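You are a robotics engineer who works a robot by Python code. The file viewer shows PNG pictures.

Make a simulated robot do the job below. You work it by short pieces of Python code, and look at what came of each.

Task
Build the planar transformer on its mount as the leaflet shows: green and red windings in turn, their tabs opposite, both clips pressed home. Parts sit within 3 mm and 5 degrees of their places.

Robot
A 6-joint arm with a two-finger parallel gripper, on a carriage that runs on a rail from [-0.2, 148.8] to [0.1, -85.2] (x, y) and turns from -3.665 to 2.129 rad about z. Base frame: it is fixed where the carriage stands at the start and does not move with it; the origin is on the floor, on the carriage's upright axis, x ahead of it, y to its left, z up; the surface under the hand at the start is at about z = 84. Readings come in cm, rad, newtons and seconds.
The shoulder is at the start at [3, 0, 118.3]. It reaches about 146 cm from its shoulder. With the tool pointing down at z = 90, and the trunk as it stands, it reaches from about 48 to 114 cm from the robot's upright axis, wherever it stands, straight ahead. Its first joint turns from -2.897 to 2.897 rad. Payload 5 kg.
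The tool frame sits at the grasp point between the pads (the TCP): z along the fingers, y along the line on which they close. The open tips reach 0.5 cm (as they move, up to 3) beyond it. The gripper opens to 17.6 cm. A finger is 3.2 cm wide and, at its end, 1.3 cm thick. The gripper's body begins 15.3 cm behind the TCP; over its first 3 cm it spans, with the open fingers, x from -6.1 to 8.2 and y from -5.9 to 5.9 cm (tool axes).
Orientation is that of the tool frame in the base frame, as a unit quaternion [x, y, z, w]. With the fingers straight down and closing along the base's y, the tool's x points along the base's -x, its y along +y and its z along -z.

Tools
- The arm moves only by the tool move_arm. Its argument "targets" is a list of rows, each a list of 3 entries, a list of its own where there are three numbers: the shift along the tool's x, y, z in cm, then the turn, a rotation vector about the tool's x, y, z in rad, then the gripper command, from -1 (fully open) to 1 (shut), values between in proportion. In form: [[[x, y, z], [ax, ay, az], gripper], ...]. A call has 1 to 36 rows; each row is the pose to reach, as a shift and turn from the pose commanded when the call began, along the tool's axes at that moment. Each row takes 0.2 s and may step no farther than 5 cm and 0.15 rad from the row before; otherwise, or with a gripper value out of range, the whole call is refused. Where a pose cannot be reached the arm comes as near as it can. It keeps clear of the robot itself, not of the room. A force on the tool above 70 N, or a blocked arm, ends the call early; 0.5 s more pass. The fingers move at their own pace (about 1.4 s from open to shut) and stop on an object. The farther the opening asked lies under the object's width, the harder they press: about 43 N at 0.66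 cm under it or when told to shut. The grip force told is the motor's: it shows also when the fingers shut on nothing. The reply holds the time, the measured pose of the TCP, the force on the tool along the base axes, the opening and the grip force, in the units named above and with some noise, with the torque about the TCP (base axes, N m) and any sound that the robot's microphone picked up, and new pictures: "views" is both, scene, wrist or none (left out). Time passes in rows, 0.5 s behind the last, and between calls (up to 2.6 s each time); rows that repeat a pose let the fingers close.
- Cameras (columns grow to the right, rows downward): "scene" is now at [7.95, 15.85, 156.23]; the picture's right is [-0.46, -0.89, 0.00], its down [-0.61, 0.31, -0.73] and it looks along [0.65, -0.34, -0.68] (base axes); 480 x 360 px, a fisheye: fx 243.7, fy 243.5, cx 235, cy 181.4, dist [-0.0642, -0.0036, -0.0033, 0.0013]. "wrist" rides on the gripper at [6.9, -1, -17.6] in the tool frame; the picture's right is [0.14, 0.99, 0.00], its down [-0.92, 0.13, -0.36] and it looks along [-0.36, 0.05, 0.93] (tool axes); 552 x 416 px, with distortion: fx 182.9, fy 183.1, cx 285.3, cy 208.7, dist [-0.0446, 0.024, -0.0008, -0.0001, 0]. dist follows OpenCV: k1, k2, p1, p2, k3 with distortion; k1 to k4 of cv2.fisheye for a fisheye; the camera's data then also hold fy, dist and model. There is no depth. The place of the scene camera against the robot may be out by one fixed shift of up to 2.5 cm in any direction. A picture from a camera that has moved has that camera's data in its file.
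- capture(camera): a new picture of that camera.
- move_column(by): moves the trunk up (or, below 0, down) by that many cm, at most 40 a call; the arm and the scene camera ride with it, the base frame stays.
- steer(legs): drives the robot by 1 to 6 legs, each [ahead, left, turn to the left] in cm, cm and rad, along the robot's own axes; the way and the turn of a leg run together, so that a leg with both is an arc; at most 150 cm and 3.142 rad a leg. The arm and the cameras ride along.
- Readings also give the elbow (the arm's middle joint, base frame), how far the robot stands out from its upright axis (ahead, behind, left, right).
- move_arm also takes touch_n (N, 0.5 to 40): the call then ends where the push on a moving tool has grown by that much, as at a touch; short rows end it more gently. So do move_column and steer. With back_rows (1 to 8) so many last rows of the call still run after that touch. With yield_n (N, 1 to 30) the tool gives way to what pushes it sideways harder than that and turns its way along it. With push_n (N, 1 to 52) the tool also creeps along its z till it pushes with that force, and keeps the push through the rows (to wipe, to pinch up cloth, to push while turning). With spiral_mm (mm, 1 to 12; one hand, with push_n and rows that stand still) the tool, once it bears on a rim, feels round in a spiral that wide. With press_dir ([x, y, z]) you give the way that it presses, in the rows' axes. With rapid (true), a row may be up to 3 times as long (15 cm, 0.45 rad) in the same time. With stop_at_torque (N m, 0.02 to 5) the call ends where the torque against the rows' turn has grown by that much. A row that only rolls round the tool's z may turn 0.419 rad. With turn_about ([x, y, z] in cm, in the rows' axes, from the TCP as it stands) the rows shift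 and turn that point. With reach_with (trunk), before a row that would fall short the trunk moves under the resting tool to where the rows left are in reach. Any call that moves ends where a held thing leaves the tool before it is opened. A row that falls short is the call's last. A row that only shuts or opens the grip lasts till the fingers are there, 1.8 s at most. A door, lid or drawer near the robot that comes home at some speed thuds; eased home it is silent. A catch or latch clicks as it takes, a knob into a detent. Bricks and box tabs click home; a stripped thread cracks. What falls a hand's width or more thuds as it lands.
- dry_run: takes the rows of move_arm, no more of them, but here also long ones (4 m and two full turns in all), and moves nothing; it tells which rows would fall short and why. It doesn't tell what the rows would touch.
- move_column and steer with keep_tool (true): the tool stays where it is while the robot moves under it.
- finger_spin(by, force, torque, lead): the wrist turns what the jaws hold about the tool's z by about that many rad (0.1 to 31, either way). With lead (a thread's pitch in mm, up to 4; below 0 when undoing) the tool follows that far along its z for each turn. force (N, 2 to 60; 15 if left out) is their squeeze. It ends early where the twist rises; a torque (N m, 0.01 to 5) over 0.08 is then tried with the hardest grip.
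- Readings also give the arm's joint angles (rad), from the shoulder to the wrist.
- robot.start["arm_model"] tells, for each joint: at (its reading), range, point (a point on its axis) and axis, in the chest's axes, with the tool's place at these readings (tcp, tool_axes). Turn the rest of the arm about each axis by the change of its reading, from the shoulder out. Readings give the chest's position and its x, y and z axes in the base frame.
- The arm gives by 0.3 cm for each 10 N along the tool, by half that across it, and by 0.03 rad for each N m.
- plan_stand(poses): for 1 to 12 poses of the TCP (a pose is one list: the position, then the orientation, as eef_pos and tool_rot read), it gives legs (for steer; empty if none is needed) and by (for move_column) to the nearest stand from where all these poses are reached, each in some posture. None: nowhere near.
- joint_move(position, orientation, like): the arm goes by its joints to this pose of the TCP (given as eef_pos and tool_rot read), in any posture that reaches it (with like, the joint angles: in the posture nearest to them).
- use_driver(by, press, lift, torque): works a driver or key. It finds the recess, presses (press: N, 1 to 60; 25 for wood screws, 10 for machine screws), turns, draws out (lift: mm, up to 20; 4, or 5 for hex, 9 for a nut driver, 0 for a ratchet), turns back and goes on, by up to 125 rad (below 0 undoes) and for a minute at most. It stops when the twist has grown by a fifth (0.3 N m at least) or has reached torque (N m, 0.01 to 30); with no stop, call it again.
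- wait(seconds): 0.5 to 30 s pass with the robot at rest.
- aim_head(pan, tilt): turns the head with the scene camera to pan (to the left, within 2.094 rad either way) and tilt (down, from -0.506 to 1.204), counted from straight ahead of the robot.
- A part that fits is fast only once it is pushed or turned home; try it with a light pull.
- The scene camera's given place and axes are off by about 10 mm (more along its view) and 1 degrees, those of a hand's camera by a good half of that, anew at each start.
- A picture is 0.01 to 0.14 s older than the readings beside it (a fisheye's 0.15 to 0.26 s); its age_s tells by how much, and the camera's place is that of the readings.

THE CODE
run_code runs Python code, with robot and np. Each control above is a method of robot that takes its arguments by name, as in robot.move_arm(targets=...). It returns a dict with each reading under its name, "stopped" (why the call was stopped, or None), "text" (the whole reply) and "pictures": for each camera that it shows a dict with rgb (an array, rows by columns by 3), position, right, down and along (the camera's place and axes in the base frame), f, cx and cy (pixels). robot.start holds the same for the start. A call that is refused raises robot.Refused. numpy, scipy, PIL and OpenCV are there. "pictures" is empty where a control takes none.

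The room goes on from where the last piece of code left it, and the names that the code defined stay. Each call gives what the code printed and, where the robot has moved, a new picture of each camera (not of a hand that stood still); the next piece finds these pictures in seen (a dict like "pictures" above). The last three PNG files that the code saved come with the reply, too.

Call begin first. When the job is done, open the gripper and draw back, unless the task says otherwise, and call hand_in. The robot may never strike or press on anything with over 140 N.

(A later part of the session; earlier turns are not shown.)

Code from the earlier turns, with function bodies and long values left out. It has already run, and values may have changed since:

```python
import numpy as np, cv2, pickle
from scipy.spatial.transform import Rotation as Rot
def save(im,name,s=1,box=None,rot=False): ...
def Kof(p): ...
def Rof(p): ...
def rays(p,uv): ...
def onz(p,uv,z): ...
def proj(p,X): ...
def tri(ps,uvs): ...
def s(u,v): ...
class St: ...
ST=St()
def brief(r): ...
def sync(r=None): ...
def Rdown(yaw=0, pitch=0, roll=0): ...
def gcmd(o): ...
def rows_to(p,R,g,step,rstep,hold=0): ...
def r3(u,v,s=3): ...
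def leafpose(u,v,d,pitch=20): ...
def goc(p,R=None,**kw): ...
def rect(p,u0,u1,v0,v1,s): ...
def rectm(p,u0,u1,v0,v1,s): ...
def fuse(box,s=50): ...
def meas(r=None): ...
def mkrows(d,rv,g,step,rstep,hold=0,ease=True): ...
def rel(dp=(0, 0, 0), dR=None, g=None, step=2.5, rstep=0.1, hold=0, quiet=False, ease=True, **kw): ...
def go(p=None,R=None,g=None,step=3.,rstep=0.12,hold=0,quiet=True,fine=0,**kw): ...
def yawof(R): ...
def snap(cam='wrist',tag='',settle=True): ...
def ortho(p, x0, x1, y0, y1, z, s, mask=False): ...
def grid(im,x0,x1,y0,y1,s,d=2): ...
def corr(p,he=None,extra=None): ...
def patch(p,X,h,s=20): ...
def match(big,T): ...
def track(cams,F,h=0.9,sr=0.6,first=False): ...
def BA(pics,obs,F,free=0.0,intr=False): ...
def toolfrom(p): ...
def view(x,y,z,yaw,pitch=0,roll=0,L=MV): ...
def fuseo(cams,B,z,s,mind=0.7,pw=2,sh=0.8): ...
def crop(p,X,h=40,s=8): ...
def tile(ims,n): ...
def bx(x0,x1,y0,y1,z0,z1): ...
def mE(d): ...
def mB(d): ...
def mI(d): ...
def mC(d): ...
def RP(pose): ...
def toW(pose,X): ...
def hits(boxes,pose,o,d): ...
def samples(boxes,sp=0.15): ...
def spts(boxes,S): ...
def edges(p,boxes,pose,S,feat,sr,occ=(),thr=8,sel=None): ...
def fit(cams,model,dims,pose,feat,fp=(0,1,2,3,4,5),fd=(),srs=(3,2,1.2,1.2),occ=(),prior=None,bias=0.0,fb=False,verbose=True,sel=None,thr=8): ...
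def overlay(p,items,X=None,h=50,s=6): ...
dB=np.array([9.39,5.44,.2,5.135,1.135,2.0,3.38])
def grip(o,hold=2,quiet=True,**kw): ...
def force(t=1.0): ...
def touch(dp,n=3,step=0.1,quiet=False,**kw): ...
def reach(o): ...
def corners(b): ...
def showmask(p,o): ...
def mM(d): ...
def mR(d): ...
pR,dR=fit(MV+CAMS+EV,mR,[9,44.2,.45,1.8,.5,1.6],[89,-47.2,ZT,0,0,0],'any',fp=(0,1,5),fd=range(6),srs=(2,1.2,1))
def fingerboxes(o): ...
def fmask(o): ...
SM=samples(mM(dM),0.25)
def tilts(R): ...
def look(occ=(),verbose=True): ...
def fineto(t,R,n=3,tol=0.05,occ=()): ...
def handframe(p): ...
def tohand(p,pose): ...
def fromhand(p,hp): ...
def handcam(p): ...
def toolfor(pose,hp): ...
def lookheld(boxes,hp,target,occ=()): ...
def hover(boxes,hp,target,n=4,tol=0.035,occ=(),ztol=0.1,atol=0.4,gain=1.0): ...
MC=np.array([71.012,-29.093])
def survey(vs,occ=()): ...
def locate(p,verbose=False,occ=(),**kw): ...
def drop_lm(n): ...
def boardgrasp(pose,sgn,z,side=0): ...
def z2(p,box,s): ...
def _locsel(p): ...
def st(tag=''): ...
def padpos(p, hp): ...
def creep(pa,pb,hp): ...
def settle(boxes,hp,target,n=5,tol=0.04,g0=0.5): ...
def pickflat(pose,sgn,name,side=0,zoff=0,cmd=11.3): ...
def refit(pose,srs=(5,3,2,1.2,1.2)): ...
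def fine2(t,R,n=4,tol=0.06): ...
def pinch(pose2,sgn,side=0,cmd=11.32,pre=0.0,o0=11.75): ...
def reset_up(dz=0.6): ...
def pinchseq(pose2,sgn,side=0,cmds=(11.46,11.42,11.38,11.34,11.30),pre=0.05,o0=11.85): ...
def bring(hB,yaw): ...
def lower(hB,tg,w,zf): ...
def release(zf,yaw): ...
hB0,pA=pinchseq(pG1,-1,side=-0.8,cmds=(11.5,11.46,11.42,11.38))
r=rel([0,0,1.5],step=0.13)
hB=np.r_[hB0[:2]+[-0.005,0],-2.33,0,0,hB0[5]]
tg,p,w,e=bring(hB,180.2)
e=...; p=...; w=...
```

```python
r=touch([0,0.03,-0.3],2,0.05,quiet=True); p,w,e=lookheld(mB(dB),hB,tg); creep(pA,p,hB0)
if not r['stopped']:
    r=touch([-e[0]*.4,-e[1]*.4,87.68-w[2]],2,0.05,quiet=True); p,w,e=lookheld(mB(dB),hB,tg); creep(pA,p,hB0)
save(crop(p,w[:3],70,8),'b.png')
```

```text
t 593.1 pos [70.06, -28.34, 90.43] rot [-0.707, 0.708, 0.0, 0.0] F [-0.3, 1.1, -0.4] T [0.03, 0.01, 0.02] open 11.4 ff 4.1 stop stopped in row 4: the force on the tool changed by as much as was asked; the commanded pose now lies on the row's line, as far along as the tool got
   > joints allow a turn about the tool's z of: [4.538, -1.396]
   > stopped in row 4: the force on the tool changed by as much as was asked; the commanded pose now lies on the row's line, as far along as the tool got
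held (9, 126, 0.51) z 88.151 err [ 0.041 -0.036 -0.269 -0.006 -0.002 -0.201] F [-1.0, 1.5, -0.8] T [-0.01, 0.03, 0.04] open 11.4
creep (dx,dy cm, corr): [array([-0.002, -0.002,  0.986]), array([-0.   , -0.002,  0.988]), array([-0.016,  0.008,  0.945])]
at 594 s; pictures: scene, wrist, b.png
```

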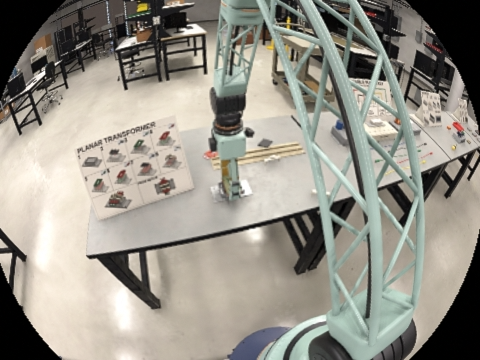

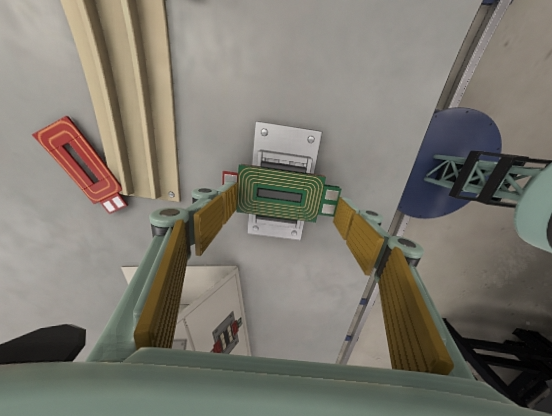

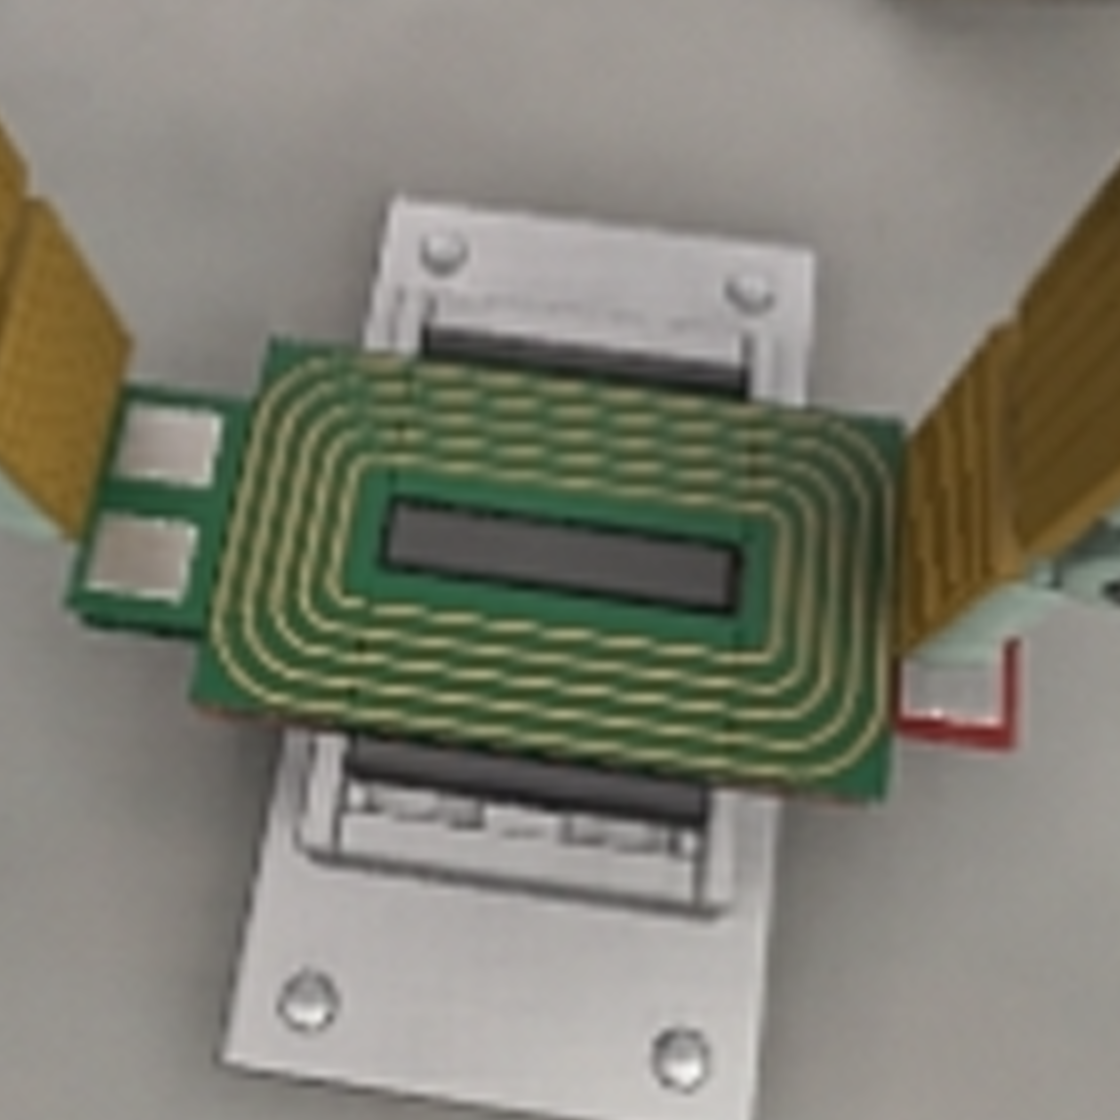

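```python
for k in range(4):
    rel([-e[0]*0.4+0.0,-e[1]*0.8+0.02,0.06],quiet=True,hold=1); p,w,e=lookheld(mB(dB),hB,tg)
    if abs(e[0])>0.06 or not(-0.02<e[1]<0.065): continue
    r=touch([0,0,-0.36],2,0.05,quiet=True); p,w,e=lookheld(mB(dB),hB,tg); creep(pA,p,hB0)
    if w[2]<88.05: break
save(crop(p,w[:3],70,8),'b.png')
```

```text
held (9, 128, 0.43) z 88.264 err [ 0.045 -0.043 -0.156  0.046 -0.053 -0.254] F [-0.3, -0.6, 0.1] T [-0.02, 0.0, 0.02] open 11.4
held (9, 124, 0.46) z 88.344 err [-0.02   0.084 -0.076  0.05  -0.036 -0.238] F [-0.6, 0.0, -0.5] T [-0.02, -0.01, -0.01] open 11.4
held (9, 126, 0.45) z 88.341 err [-0.045 -0.015 -0.079  0.07  -0.049 -0.242] F [-0.1, 0.1, -1.0] T [0.0, 0.02, 0.02] open 11.4
held (9, 126, 0.46) z 88.043 err [-0.054 -0.018 -0.377  0.047 -0.039 -0.24 ] F [0.2, 0.1, 0.0] T [-0.01, 0.0, 0.03] open 11.4
creep (dx,dy cm, corr): [array([-0.002, -0.002,  0.986]), array([-0.001, -0.002,  0.989]), array([-0.017,  0.007,  0.946])]
at 599 s; pictures: scene, wrist, b.png
```

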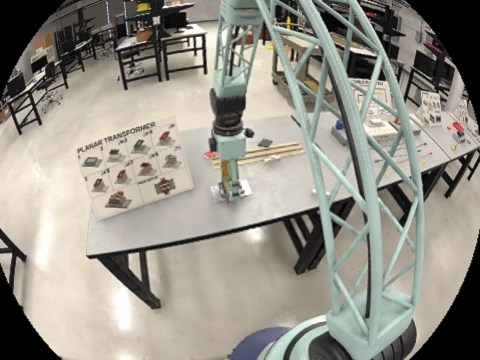

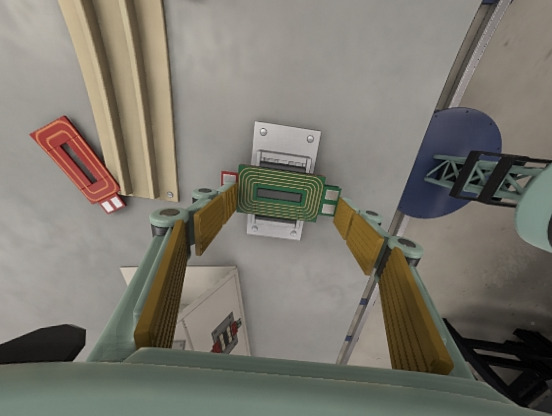

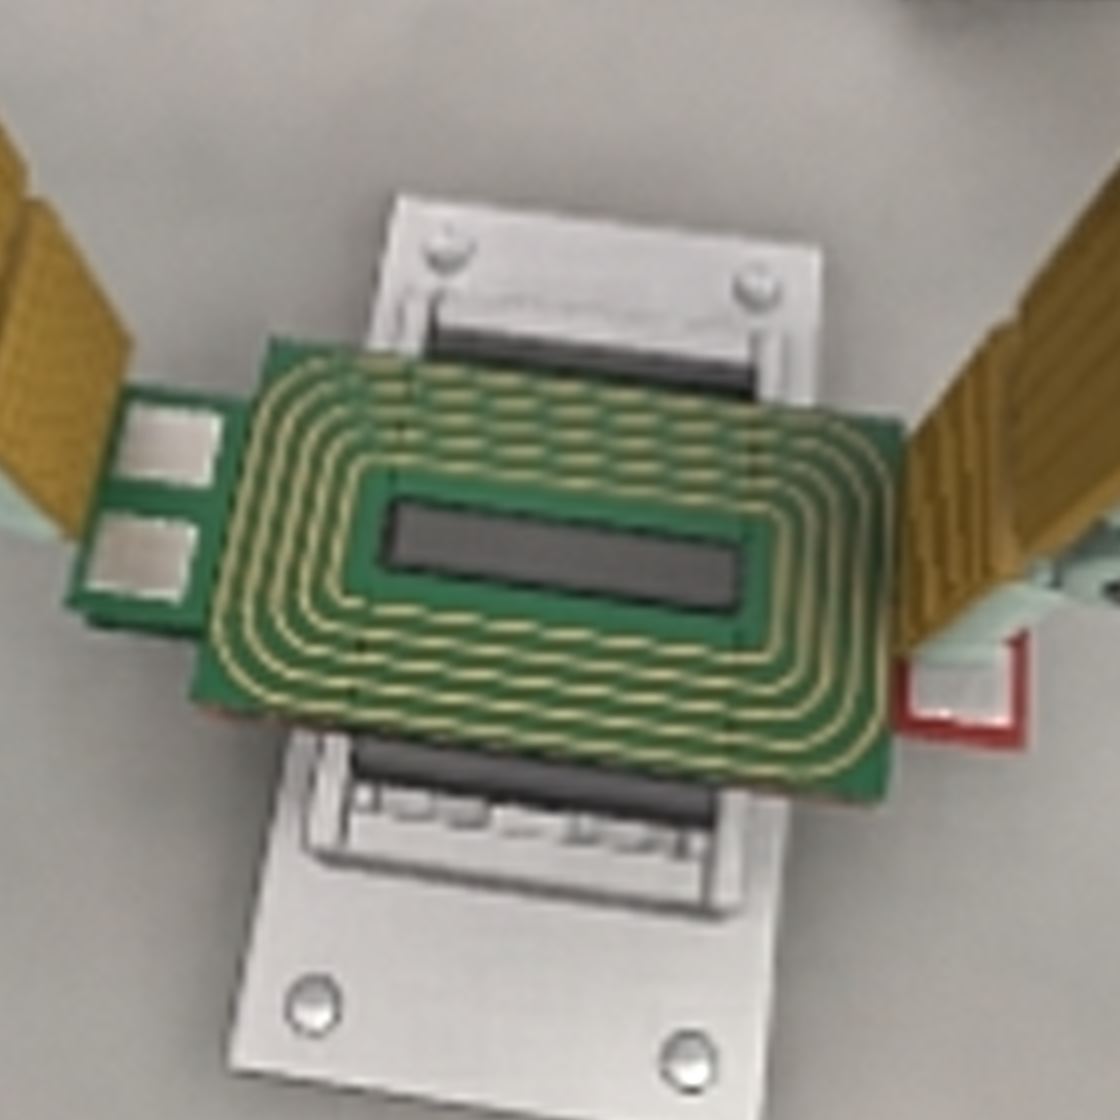

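```python
for k in range(3):
    r=touch([-e[0]*.4,-e[1]*.4,87.68-w[2]],2,0.05,quiet=True); p,w,e=lookheld(mB(dB),hB,tg); creep(pA,p,hB0)
    if w[2]<87.76: break
save(crop(p,w[:3],70,8),'b.png')
if w[2]<87.8:
    pB3=release(87.58,180.2)
```

```text
held (9, 128, 0.5) z 87.713 err [ 0.039 -0.039 -0.707 -0.007 -0.042 -0.221] F [0.1, -0.2, 0.9] T [0.03, -0.03, 0.0] open 11.4
creep (dx,dy cm, corr): [array([-0.002, -0.002,  0.986]), array([-0.001, -0.002,  0.986]), array([-0.017,  0.009,  0.946])]
look (9, 130, 0.46) tcp [ 70.116 -28.226  92.417] yaw 89.85 lean [ 0.03 -0.02] open 12.59 F [0.3, 0.6, 0.5]
pose [ 71.015 -29.195  87.481   0.      0.    180.408] dims  n 149 mad 0.27 bias 0.17 sd [0.013 0.014 0.045 0.143]
at 605 s; pictures: scene, wrist, b.png, a.png
```

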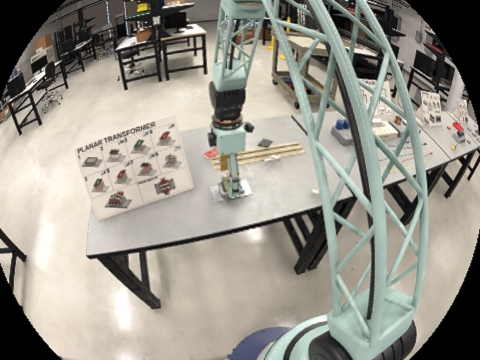

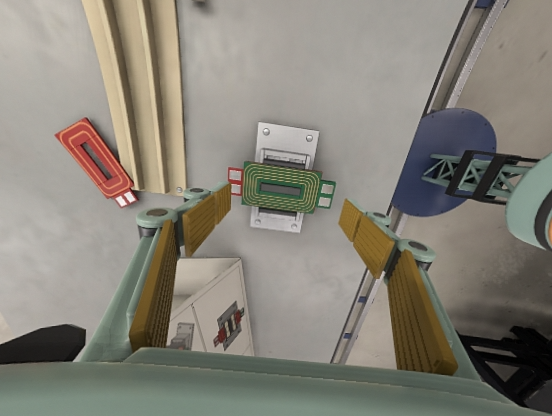

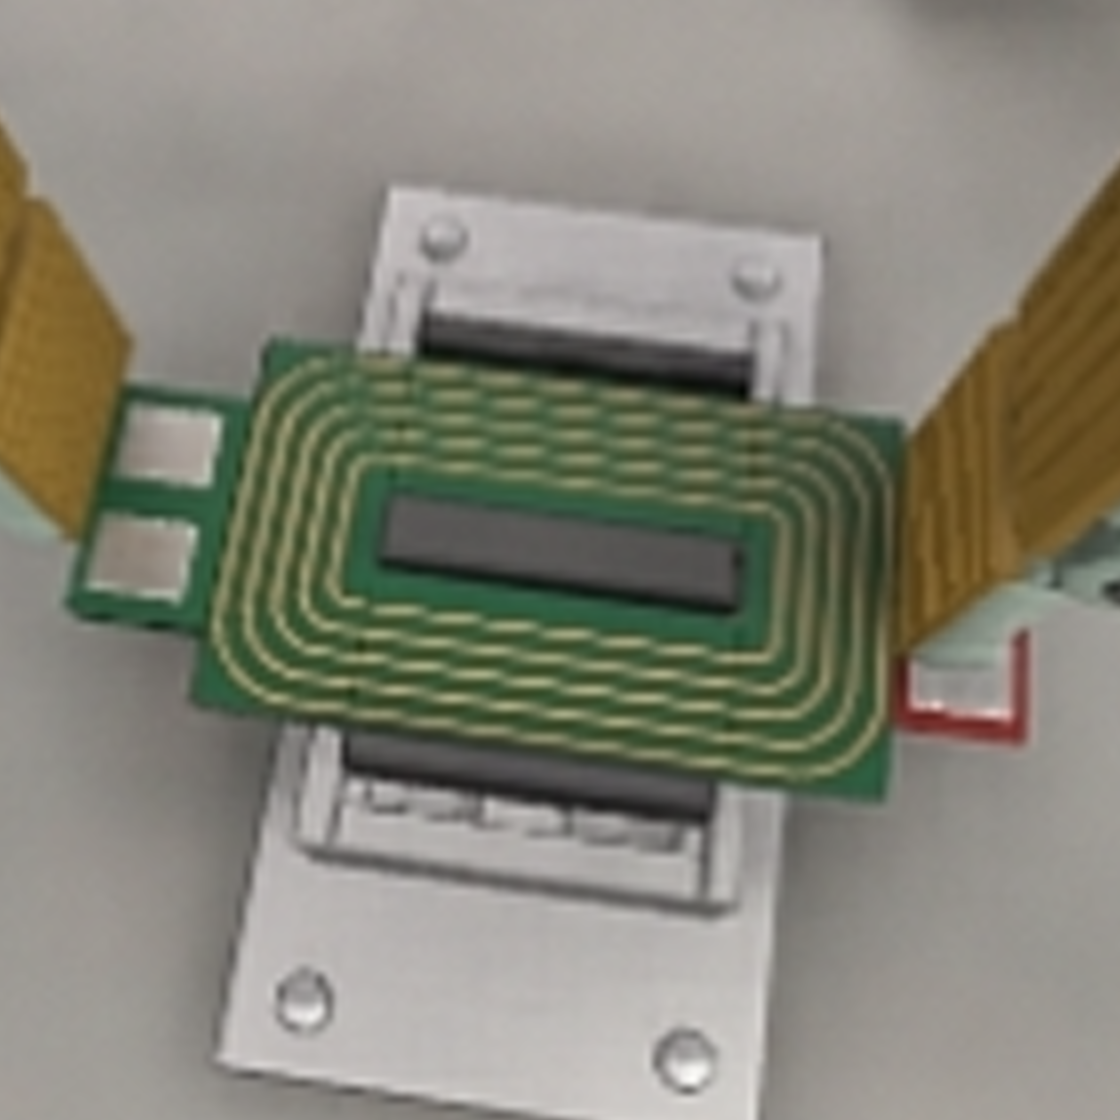

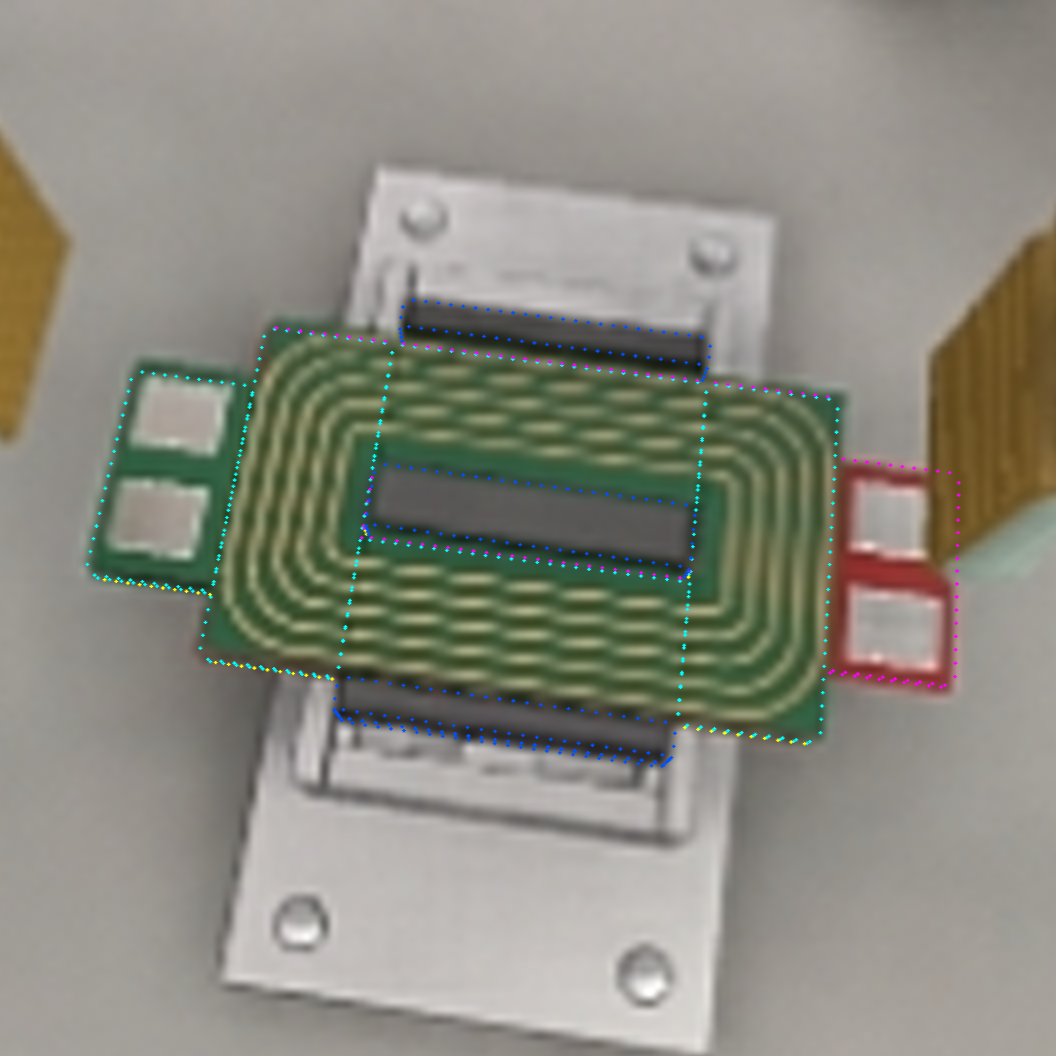

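```python
pB3[2]=87.58; pB3[1]=-29.18
go([80,-34,96],Rdown(90))
RV=survey([(96,-32,93,90),(96,-31,92,130),(97,-33,92,45),(99,-33,92,0),(93,-34,93,0),(96,-32,92,-50),(96,-32,93,-100)])
pR1,_=fit(RV,mB,dB,[96.8,-28.5,84.35,0,-3,118],'board',bias=0.17,srs=(5,4,3,2,1.2,1.2),occ=[(mR(dR),pR+[0,0,-0.1,0,0,0])])
save(tile([overlay(p,[(mB(dB),pR1)],h=63,s=4) for p in RV[:6]],3),'a.png')
IV=survey([(96,-50,92,-110),(96,-52,91,-55),(98,-52,91,0),(92,-52,92,0),(96,-52,91,60),(96,-52,91,120),(96,-52,91,160)])
pI,dI=fit(IV,mI,[4.98,6.58,.5],[96.2,-52.8,84.3,0,0,42],'dark',bias=0.2,fd=(0,1,2),srs=(5,4,3,2,1.2,1.2))
save(tile([overlay(p,[(mI(dI),pI)],h=42,s=6) for p in IV[:6]],3),'b.png')
print(toW(pR1,[[6.7,1.69,0],[6.7,-1.69,0],[4.7,2.72,0],[4.7,-2.72,0],[-4.7,2.72,0],[-4.7,-2.72,0]]))
print(toW(pI,corners(mI(dI)[0])[::2]))
```

```text
[(5, 77, 1.09), (6, 73, 2.19), (4, 102, 1.01), (7, 0, 1.91), (6, 68, 1.66), (6, 57, 2.03), (5, 102, 1.13)]
pose [ 96.448 -28.579  84.474   2.439  -1.473 121.015] dims  n 2035 mad 0.25 bias 0.17 sd [0.004 0.006 0.015 0.377 0.23  0.072]
[(4, 52, 0.89), (5, 0, 1.65), (8, 0, 1.75), (9, 53, 2.55), (9, 99, 1.45), (4, 91, 1.81), (7, 66, 2.24)]
pose [ 95.877 -52.643  84.627   2.667   1.636  43.631] dims [5.    6.613 0.212] n 1089 mad 0.25 bias 0.20 sd [0.005 0.005 0.056 0.406 0.545 0.111 0.012 0.013 0.073]
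[[ 91.551 -23.711  84.719]
 [ 94.443 -21.968  84.575]
 [ 91.7   -25.955  84.711]
 [ 96.355 -23.15   84.48 ]
 [ 96.542 -34.009  84.469]
 [101.197 -31.203  84.238]]
[[ 96.344 -56.761  84.544]
 [ 91.793 -51.974  84.852]
 [ 99.962 -53.312  84.402]
 [ 95.41  -48.525  84.709]]
at 644 s; pictures: scene, wrist, a.png, b.png
```

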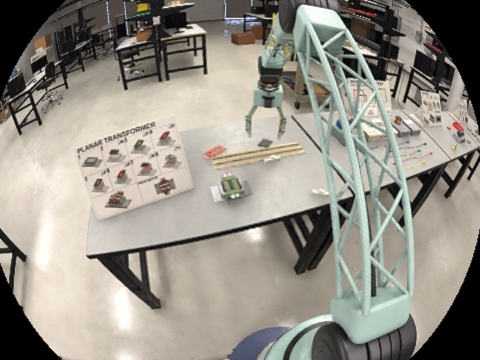

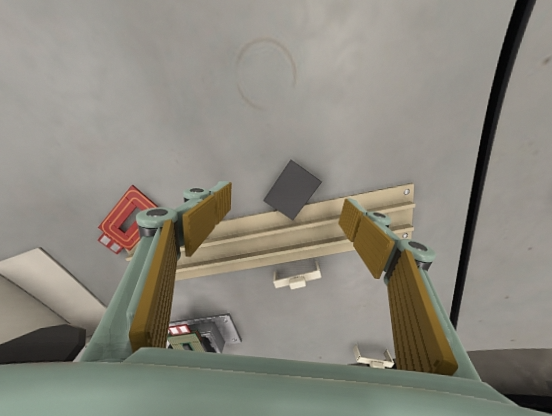

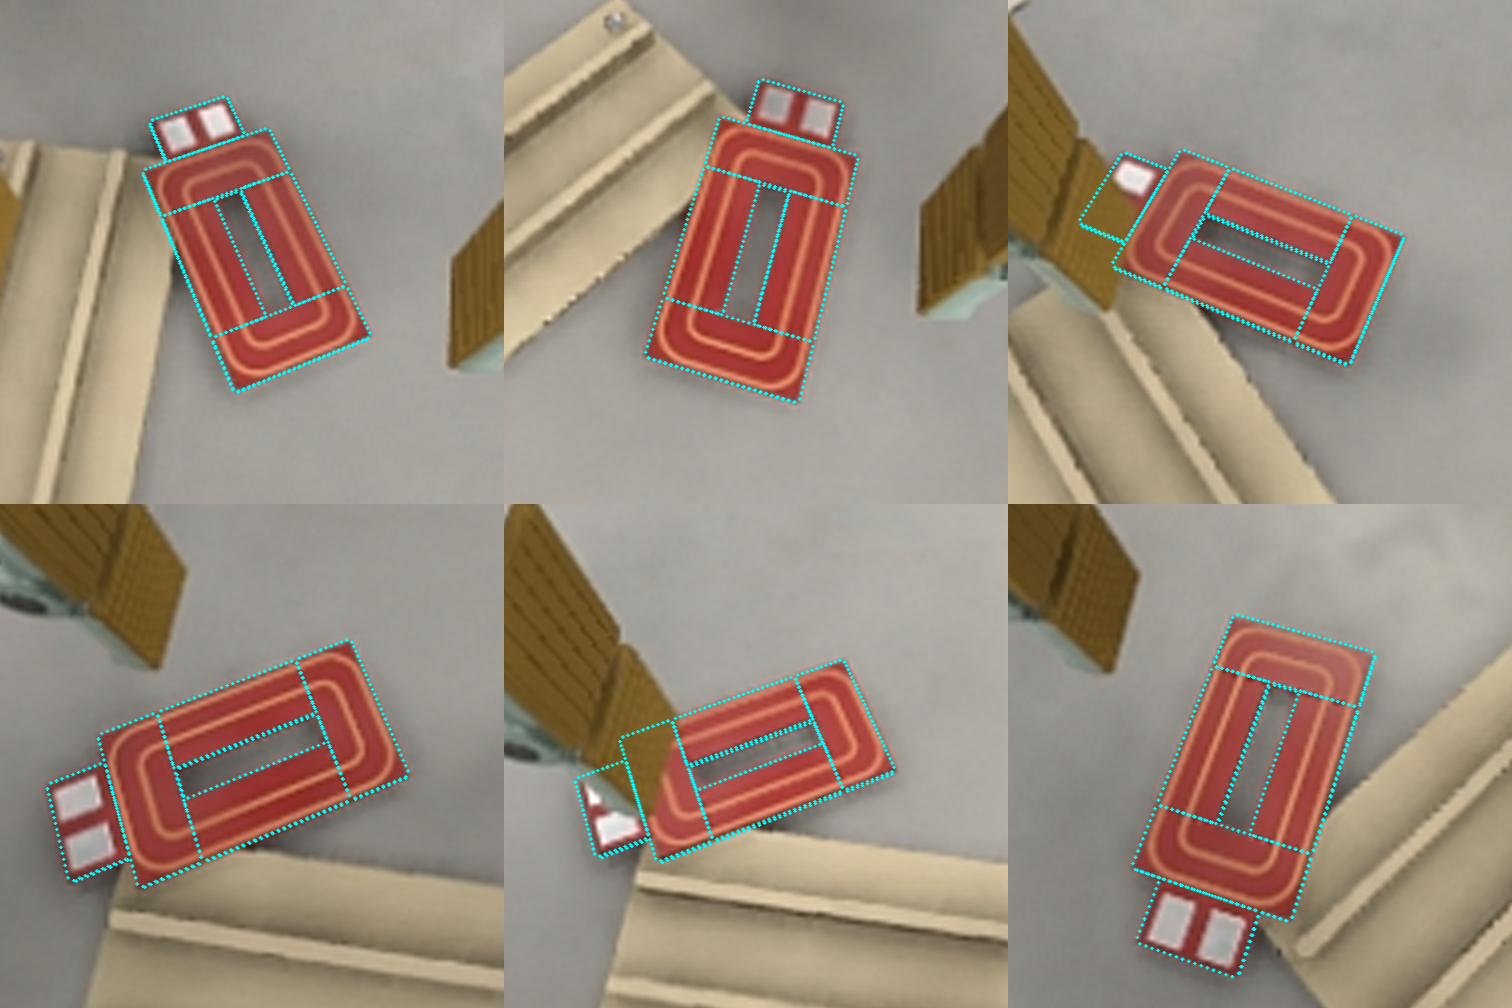

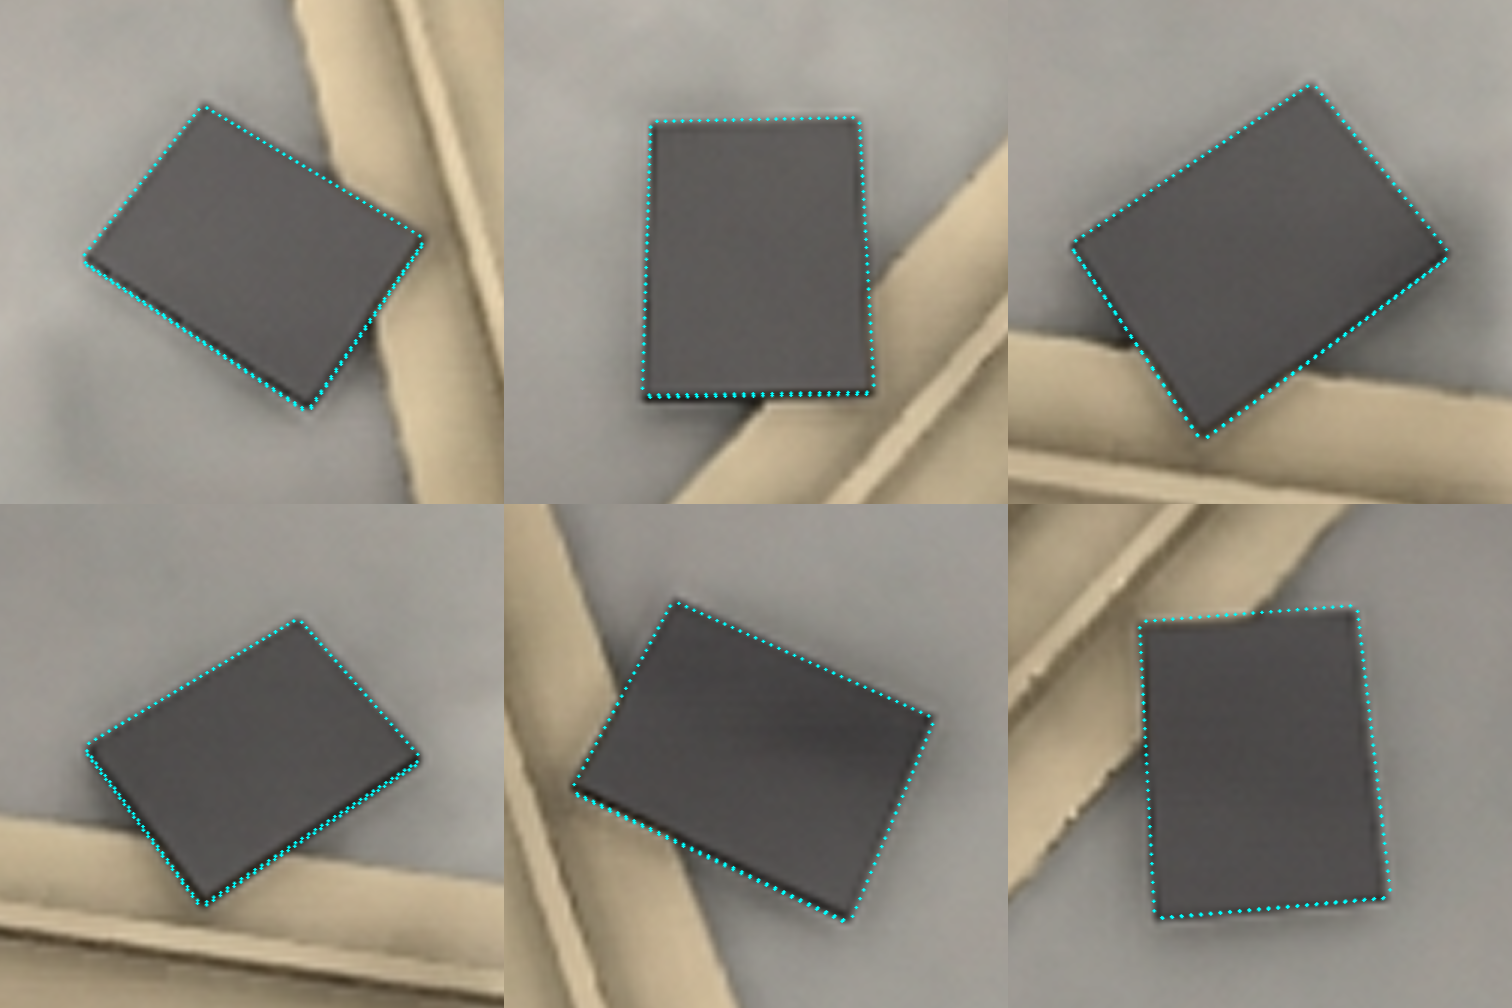

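```python
_edges=edges
def edges(p,boxes,pose,S,feat,sr,occ=(),thr=8,sel=None):
    if S is SM:
        d=np.r_[MC,85]-p['position']; L=np.linalg.norm(d)
        if -d[2]/L<0.72 or d@p['along']/L<0.72: return None
    return _edges(p,boxes,pose,S,feat,sr,occ,thr,sel)
def tiltpose(xy,yaw,zc,slope):
    R=Rot.from_euler('y',slope,degrees=True)*Rot.from_euler('z',yaw,degrees=True); return np.r_[xy,zc,R.as_euler('xyz',degrees=True)]
pR1=tiltpose(pR1[:2],121.0,84.37,3.1); print(pR1)
hN=np.array([0,-1.0,-2.3,0,0,90.])   # nominal in-hand pose, hand yaw = board yaw - 90
def gt(pose,h,up): 
    t,R=toolfor(pose,h); return t+RP(pose).apply([0,0,up]),R
go([96,-48,94],Rdown(90)); go([96,-36,94],Rdown(31)); t,R=gt(pR1,hN,4); go(t,R); t,R=gt(pR1,hN,1.6); go(t,R,step=1); p=look()
pR1,_=fit([p],mB,dB,pR1,'board',fp=(0,1,5),bias=0.17)
_=fit([p],mB,dB,pR1,'board',fp=(0,1,2,5),bias=0.17)
grip(11.9); t,R=gt(pR1,hN,0.55); p=fine2(t,R)
pR1,_=fit([p],mB,dB,pR1,'board',fp=(0,1,5),bias=0.17); print(tohand(p,pR1))
save(overlay(p,[(mB(dB),pR1)],X=toW(pR1,[1,0,0]),h=75,s=8),'a.png')
```

```text
[ 96.448 -28.579  84.37    2.658  -1.596 120.963]
look (5, 0, 2.18) tcp [ 96.028 -27.839  88.539] yaw 30.79 lean [-2.78  0.18] open 12.59 F [-0.9, -0.7, 0.5]
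pose [ 96.415 -28.562  84.37    2.658  -1.596 120.736] dims  n 286 mad 0.24 bias 0.17 sd [0.009 0.012 0.113]
pose [ 96.366 -28.571  84.566   2.658  -1.596 120.732] dims  n 285 mad 0.15 bias 0.17 sd [0.009 0.011 0.031 0.111]
fine 2 off [-0.01  -0.018 -0.03 ] rot [-0.15  0.21 -0.02]
pose [ 96.395 -28.575  84.37    2.658  -1.596 120.652] dims  n 260 mad 0.23 bias 0.17 sd [0.01  0.014 0.113]
[ 0.006 -0.99  -2.821 -0.261 -0.019 89.947]
at 657 s; pictures: scene, wrist, a.png
```

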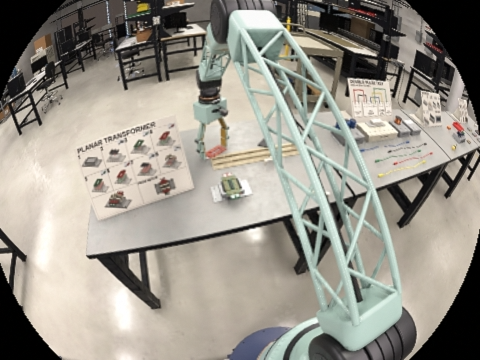

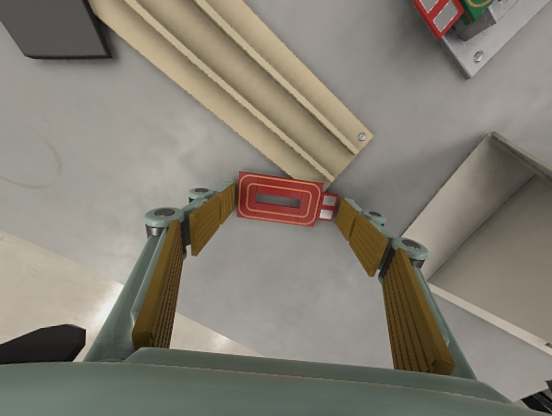

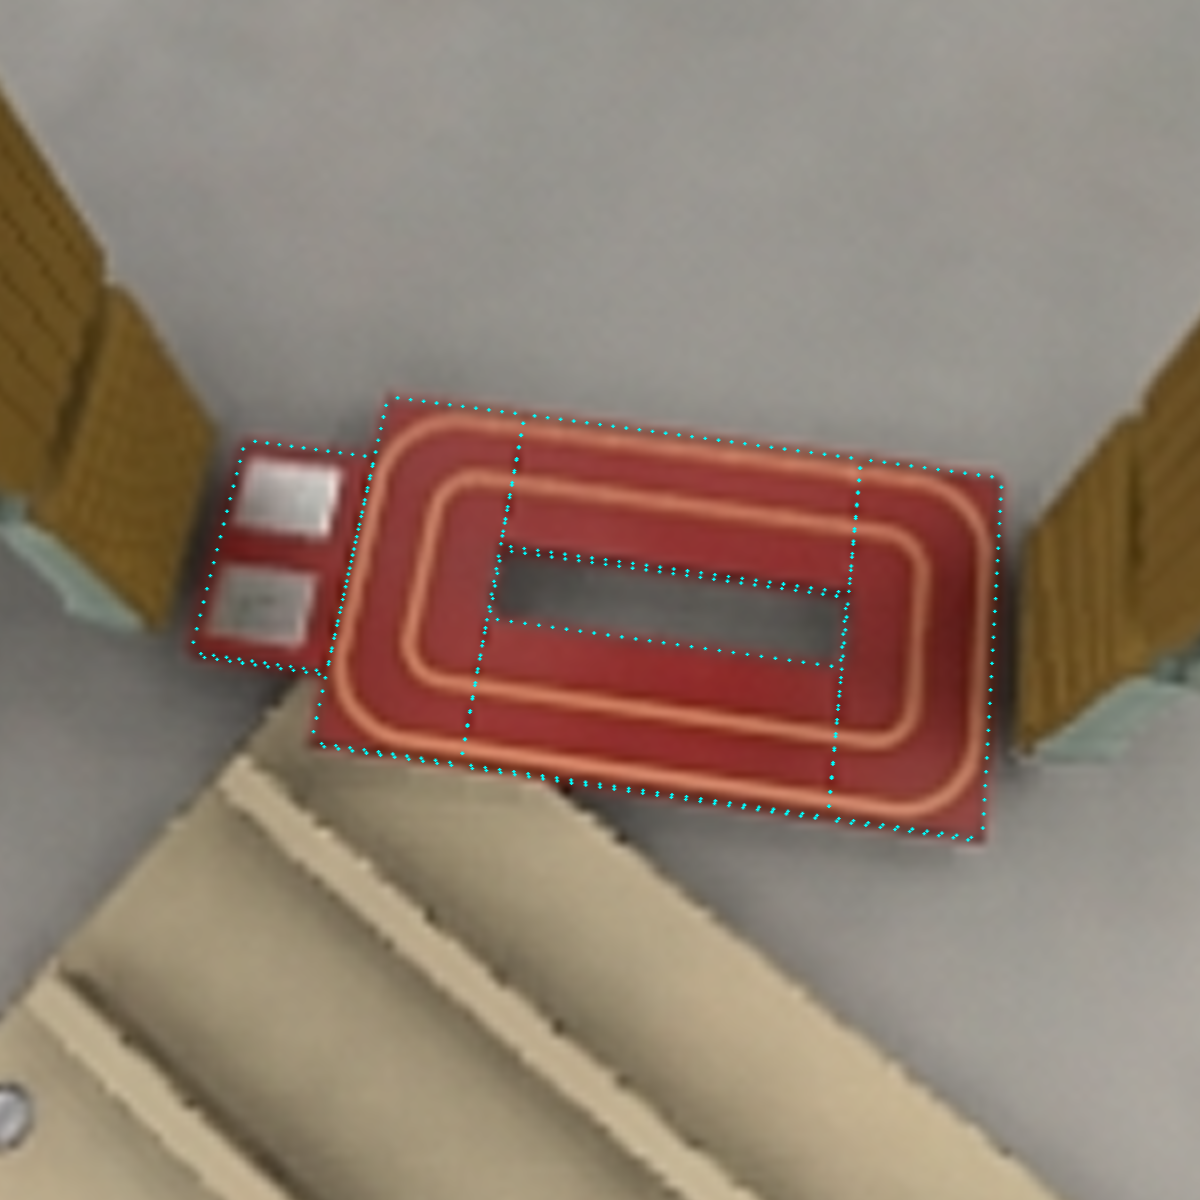

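```python
drop_lm('R1')
r=touch(RP(pR1).apply([0,0,-1.0]),2.5,0.05,quiet=True); st('down'); p1=look()
h1,_=fit([handcam(p1)],mB,dB,hN,'board',fp=(0,1,2,5),bias=0.17)
for i,c in enumerate((11.46,11.42,11.38)):
    if i: grip(11.9)
    r=grip(c,hold=2); ffs=[]
    for k in range(3): f,tq=force(0.5); ffs.append(ST.last['finger_force'])
    o=ST.last['opening']; print(c,'open',o,'ff',ffs,'F',f,'T',tq,'z',ST.last['eef_pos'][2])
    if np.mean(ffs)>1.6 or o<11.33: break
pA=look(); hB0,_=fit([handcam(pA)],mB,dB,hN,'board',fp=(0,1,2,5),bias=0.17); _=fit([handcam(pA)],mB,dB,hN,'board',bias=0.17)
save(np.vstack([z2(q,(205,165,370,225),8) for q in (p1,pA)]),'b.png')
```

```text
t 660.0 pos [96.25, -27.52, 86.5] rot [-0.268, 0.963, 0.007, -0.028] F [-0.8, 0.6, 0.9] T [-0.05, -0.1, 0.02] open 11.9 ff 0.0 stop stopped in row 15: the force on the tool changed by as much as was asked; the commanded pose now lies on the row's line, as far along as the tool got
   > joints allow a turn about the tool's z of: [3.491, -2.443]
   > stopped in row 15: the force on the tool changed by as much as was asked; the commanded pose now lies on the row's line, as far along as the tool got
down pos [96.24, -27.52, 86.5] F [-0.2  0.5  0.9] T [-0.05 -0.02  0.03] open 11.9 ff 0.1
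look (0, 0, 0.0) tcp [ 96.203 -27.723  86.537] yaw 31.27 lean [-3.17 -0.18] open 11.9 F [-0.9, 0.8, 0.8]
pose [-0.123 -1.005 -2.149  0.     0.    89.994] dims  n 249 mad 0.16 bias 0.17 sd [0.013 0.014 0.036 0.11 ]
11.46 open 11.45 ff [0.2, 0.8, 0.1] F [ 0.1 -0.6  1. ] T [-0.07 -0.06 -0.1 ] z 86.55
11.42 open 11.44 ff [0.3, 1.2, 0.3] F [ 0.2 -0.6  0.8] T [-0.09 -0.07 -0.05] z 86.54
11.38 open 11.4 ff [1.7, 0.8, 1.0] F [-0.8 -1.3  1.9] T [-0.1  -0.06 -0.08] z 86.62
look (0, 0, 0.0) tcp [ 96.193 -27.696  86.611] yaw 30.91 lean [-3.04 -0.24] open 11.4 F [-0.9, -1.4, 2.2]
pose [-0.121 -0.962 -2.233  0.     0.    89.992] dims  n 241 mad 0.16 bias 0.17 sd [0.012 0.013 0.036 0.108]
pose [-0.111 -0.967 -2.264 -0.608 -0.28  90.056] dims  n 241 mad 0.16 bias 0.17 sd [0.015 0.016 0.045 0.569 0.718 0.226]
at 672 s; pictures: scene, wrist, b.png
```

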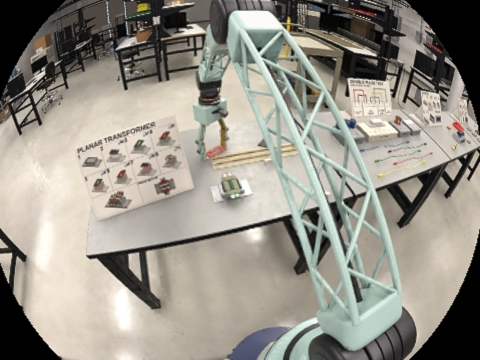

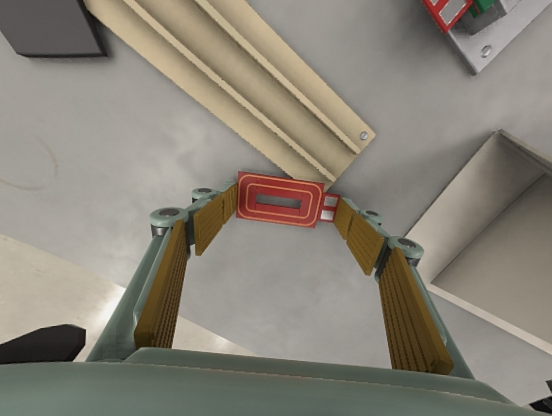

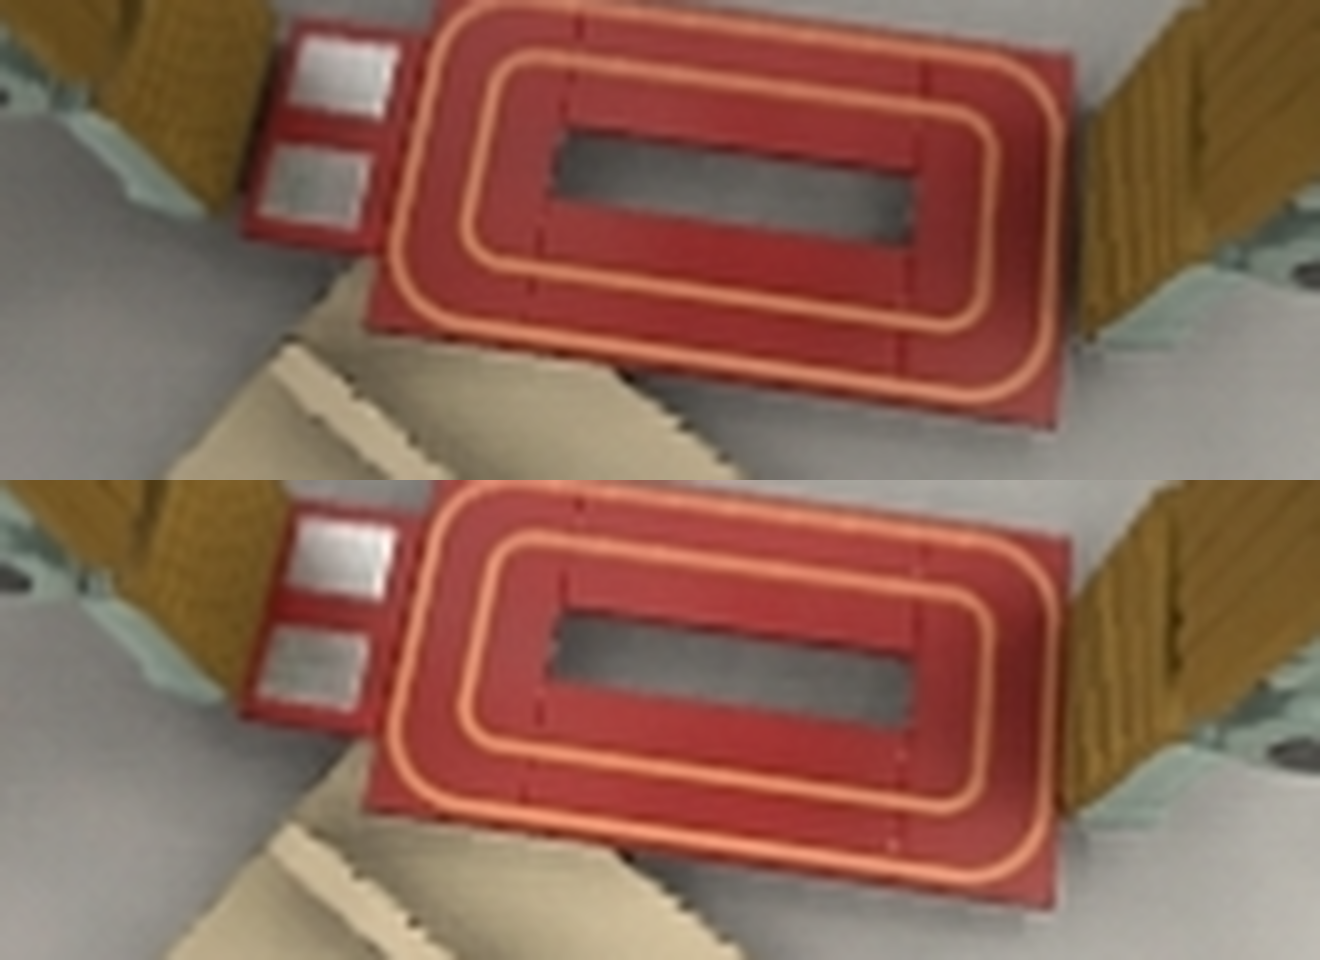

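```python
for i,c in enumerate((11.35,11.32,11.29)):
    grip(11.85)
    r=grip(c,hold=2); ffs=[]
    for k in range(3): f,tq=force(0.5); ffs.append(ST.last['finger_force'])
    o=ST.last['opening']; print(c,'open',o,'ff',ffs,'F',f,'T',tq,'z',ST.last['eef_pos'][2])
    if np.mean(ffs)>2.3 or o<11.3: break
pA=look(); hB0,_=fit([handcam(pA)],mB,dB,hN,'board',fp=(0,1,2,5),bias=0.17); _=fit([handcam(pA)],mB,dB,hN,'board',bias=0.17)
save(np.vstack([z2(q,(205,165,370,225),8) for q in (p1,pA)]),'b.png')
```

```text
11.35 open 11.41 ff [3.5, 3.6, 4.0] F [ 1.4 -1.2  2. ] T [-0.16 -0.1  -0.06] z 86.66
look (0, 0, 0.0) tcp [ 96.201 -27.72   86.622] yaw 30.78 lean [-3.11 -0.15] open 11.41 F [-0.1, -2.0, 2.0]
pose [-0.131 -0.959 -2.245  0.     0.    89.966] dims  n 241 mad 0.15 bias 0.17 sd [0.012 0.013 0.035 0.113]
pose [-0.126 -0.957 -2.259 -0.269  0.073 89.945] dims  n 242 mad 0.15 bias 0.17 sd [0.017 0.018 0.05  0.604 0.756 0.237]
at 676 s; pictures: scene, wrist, b.png
```

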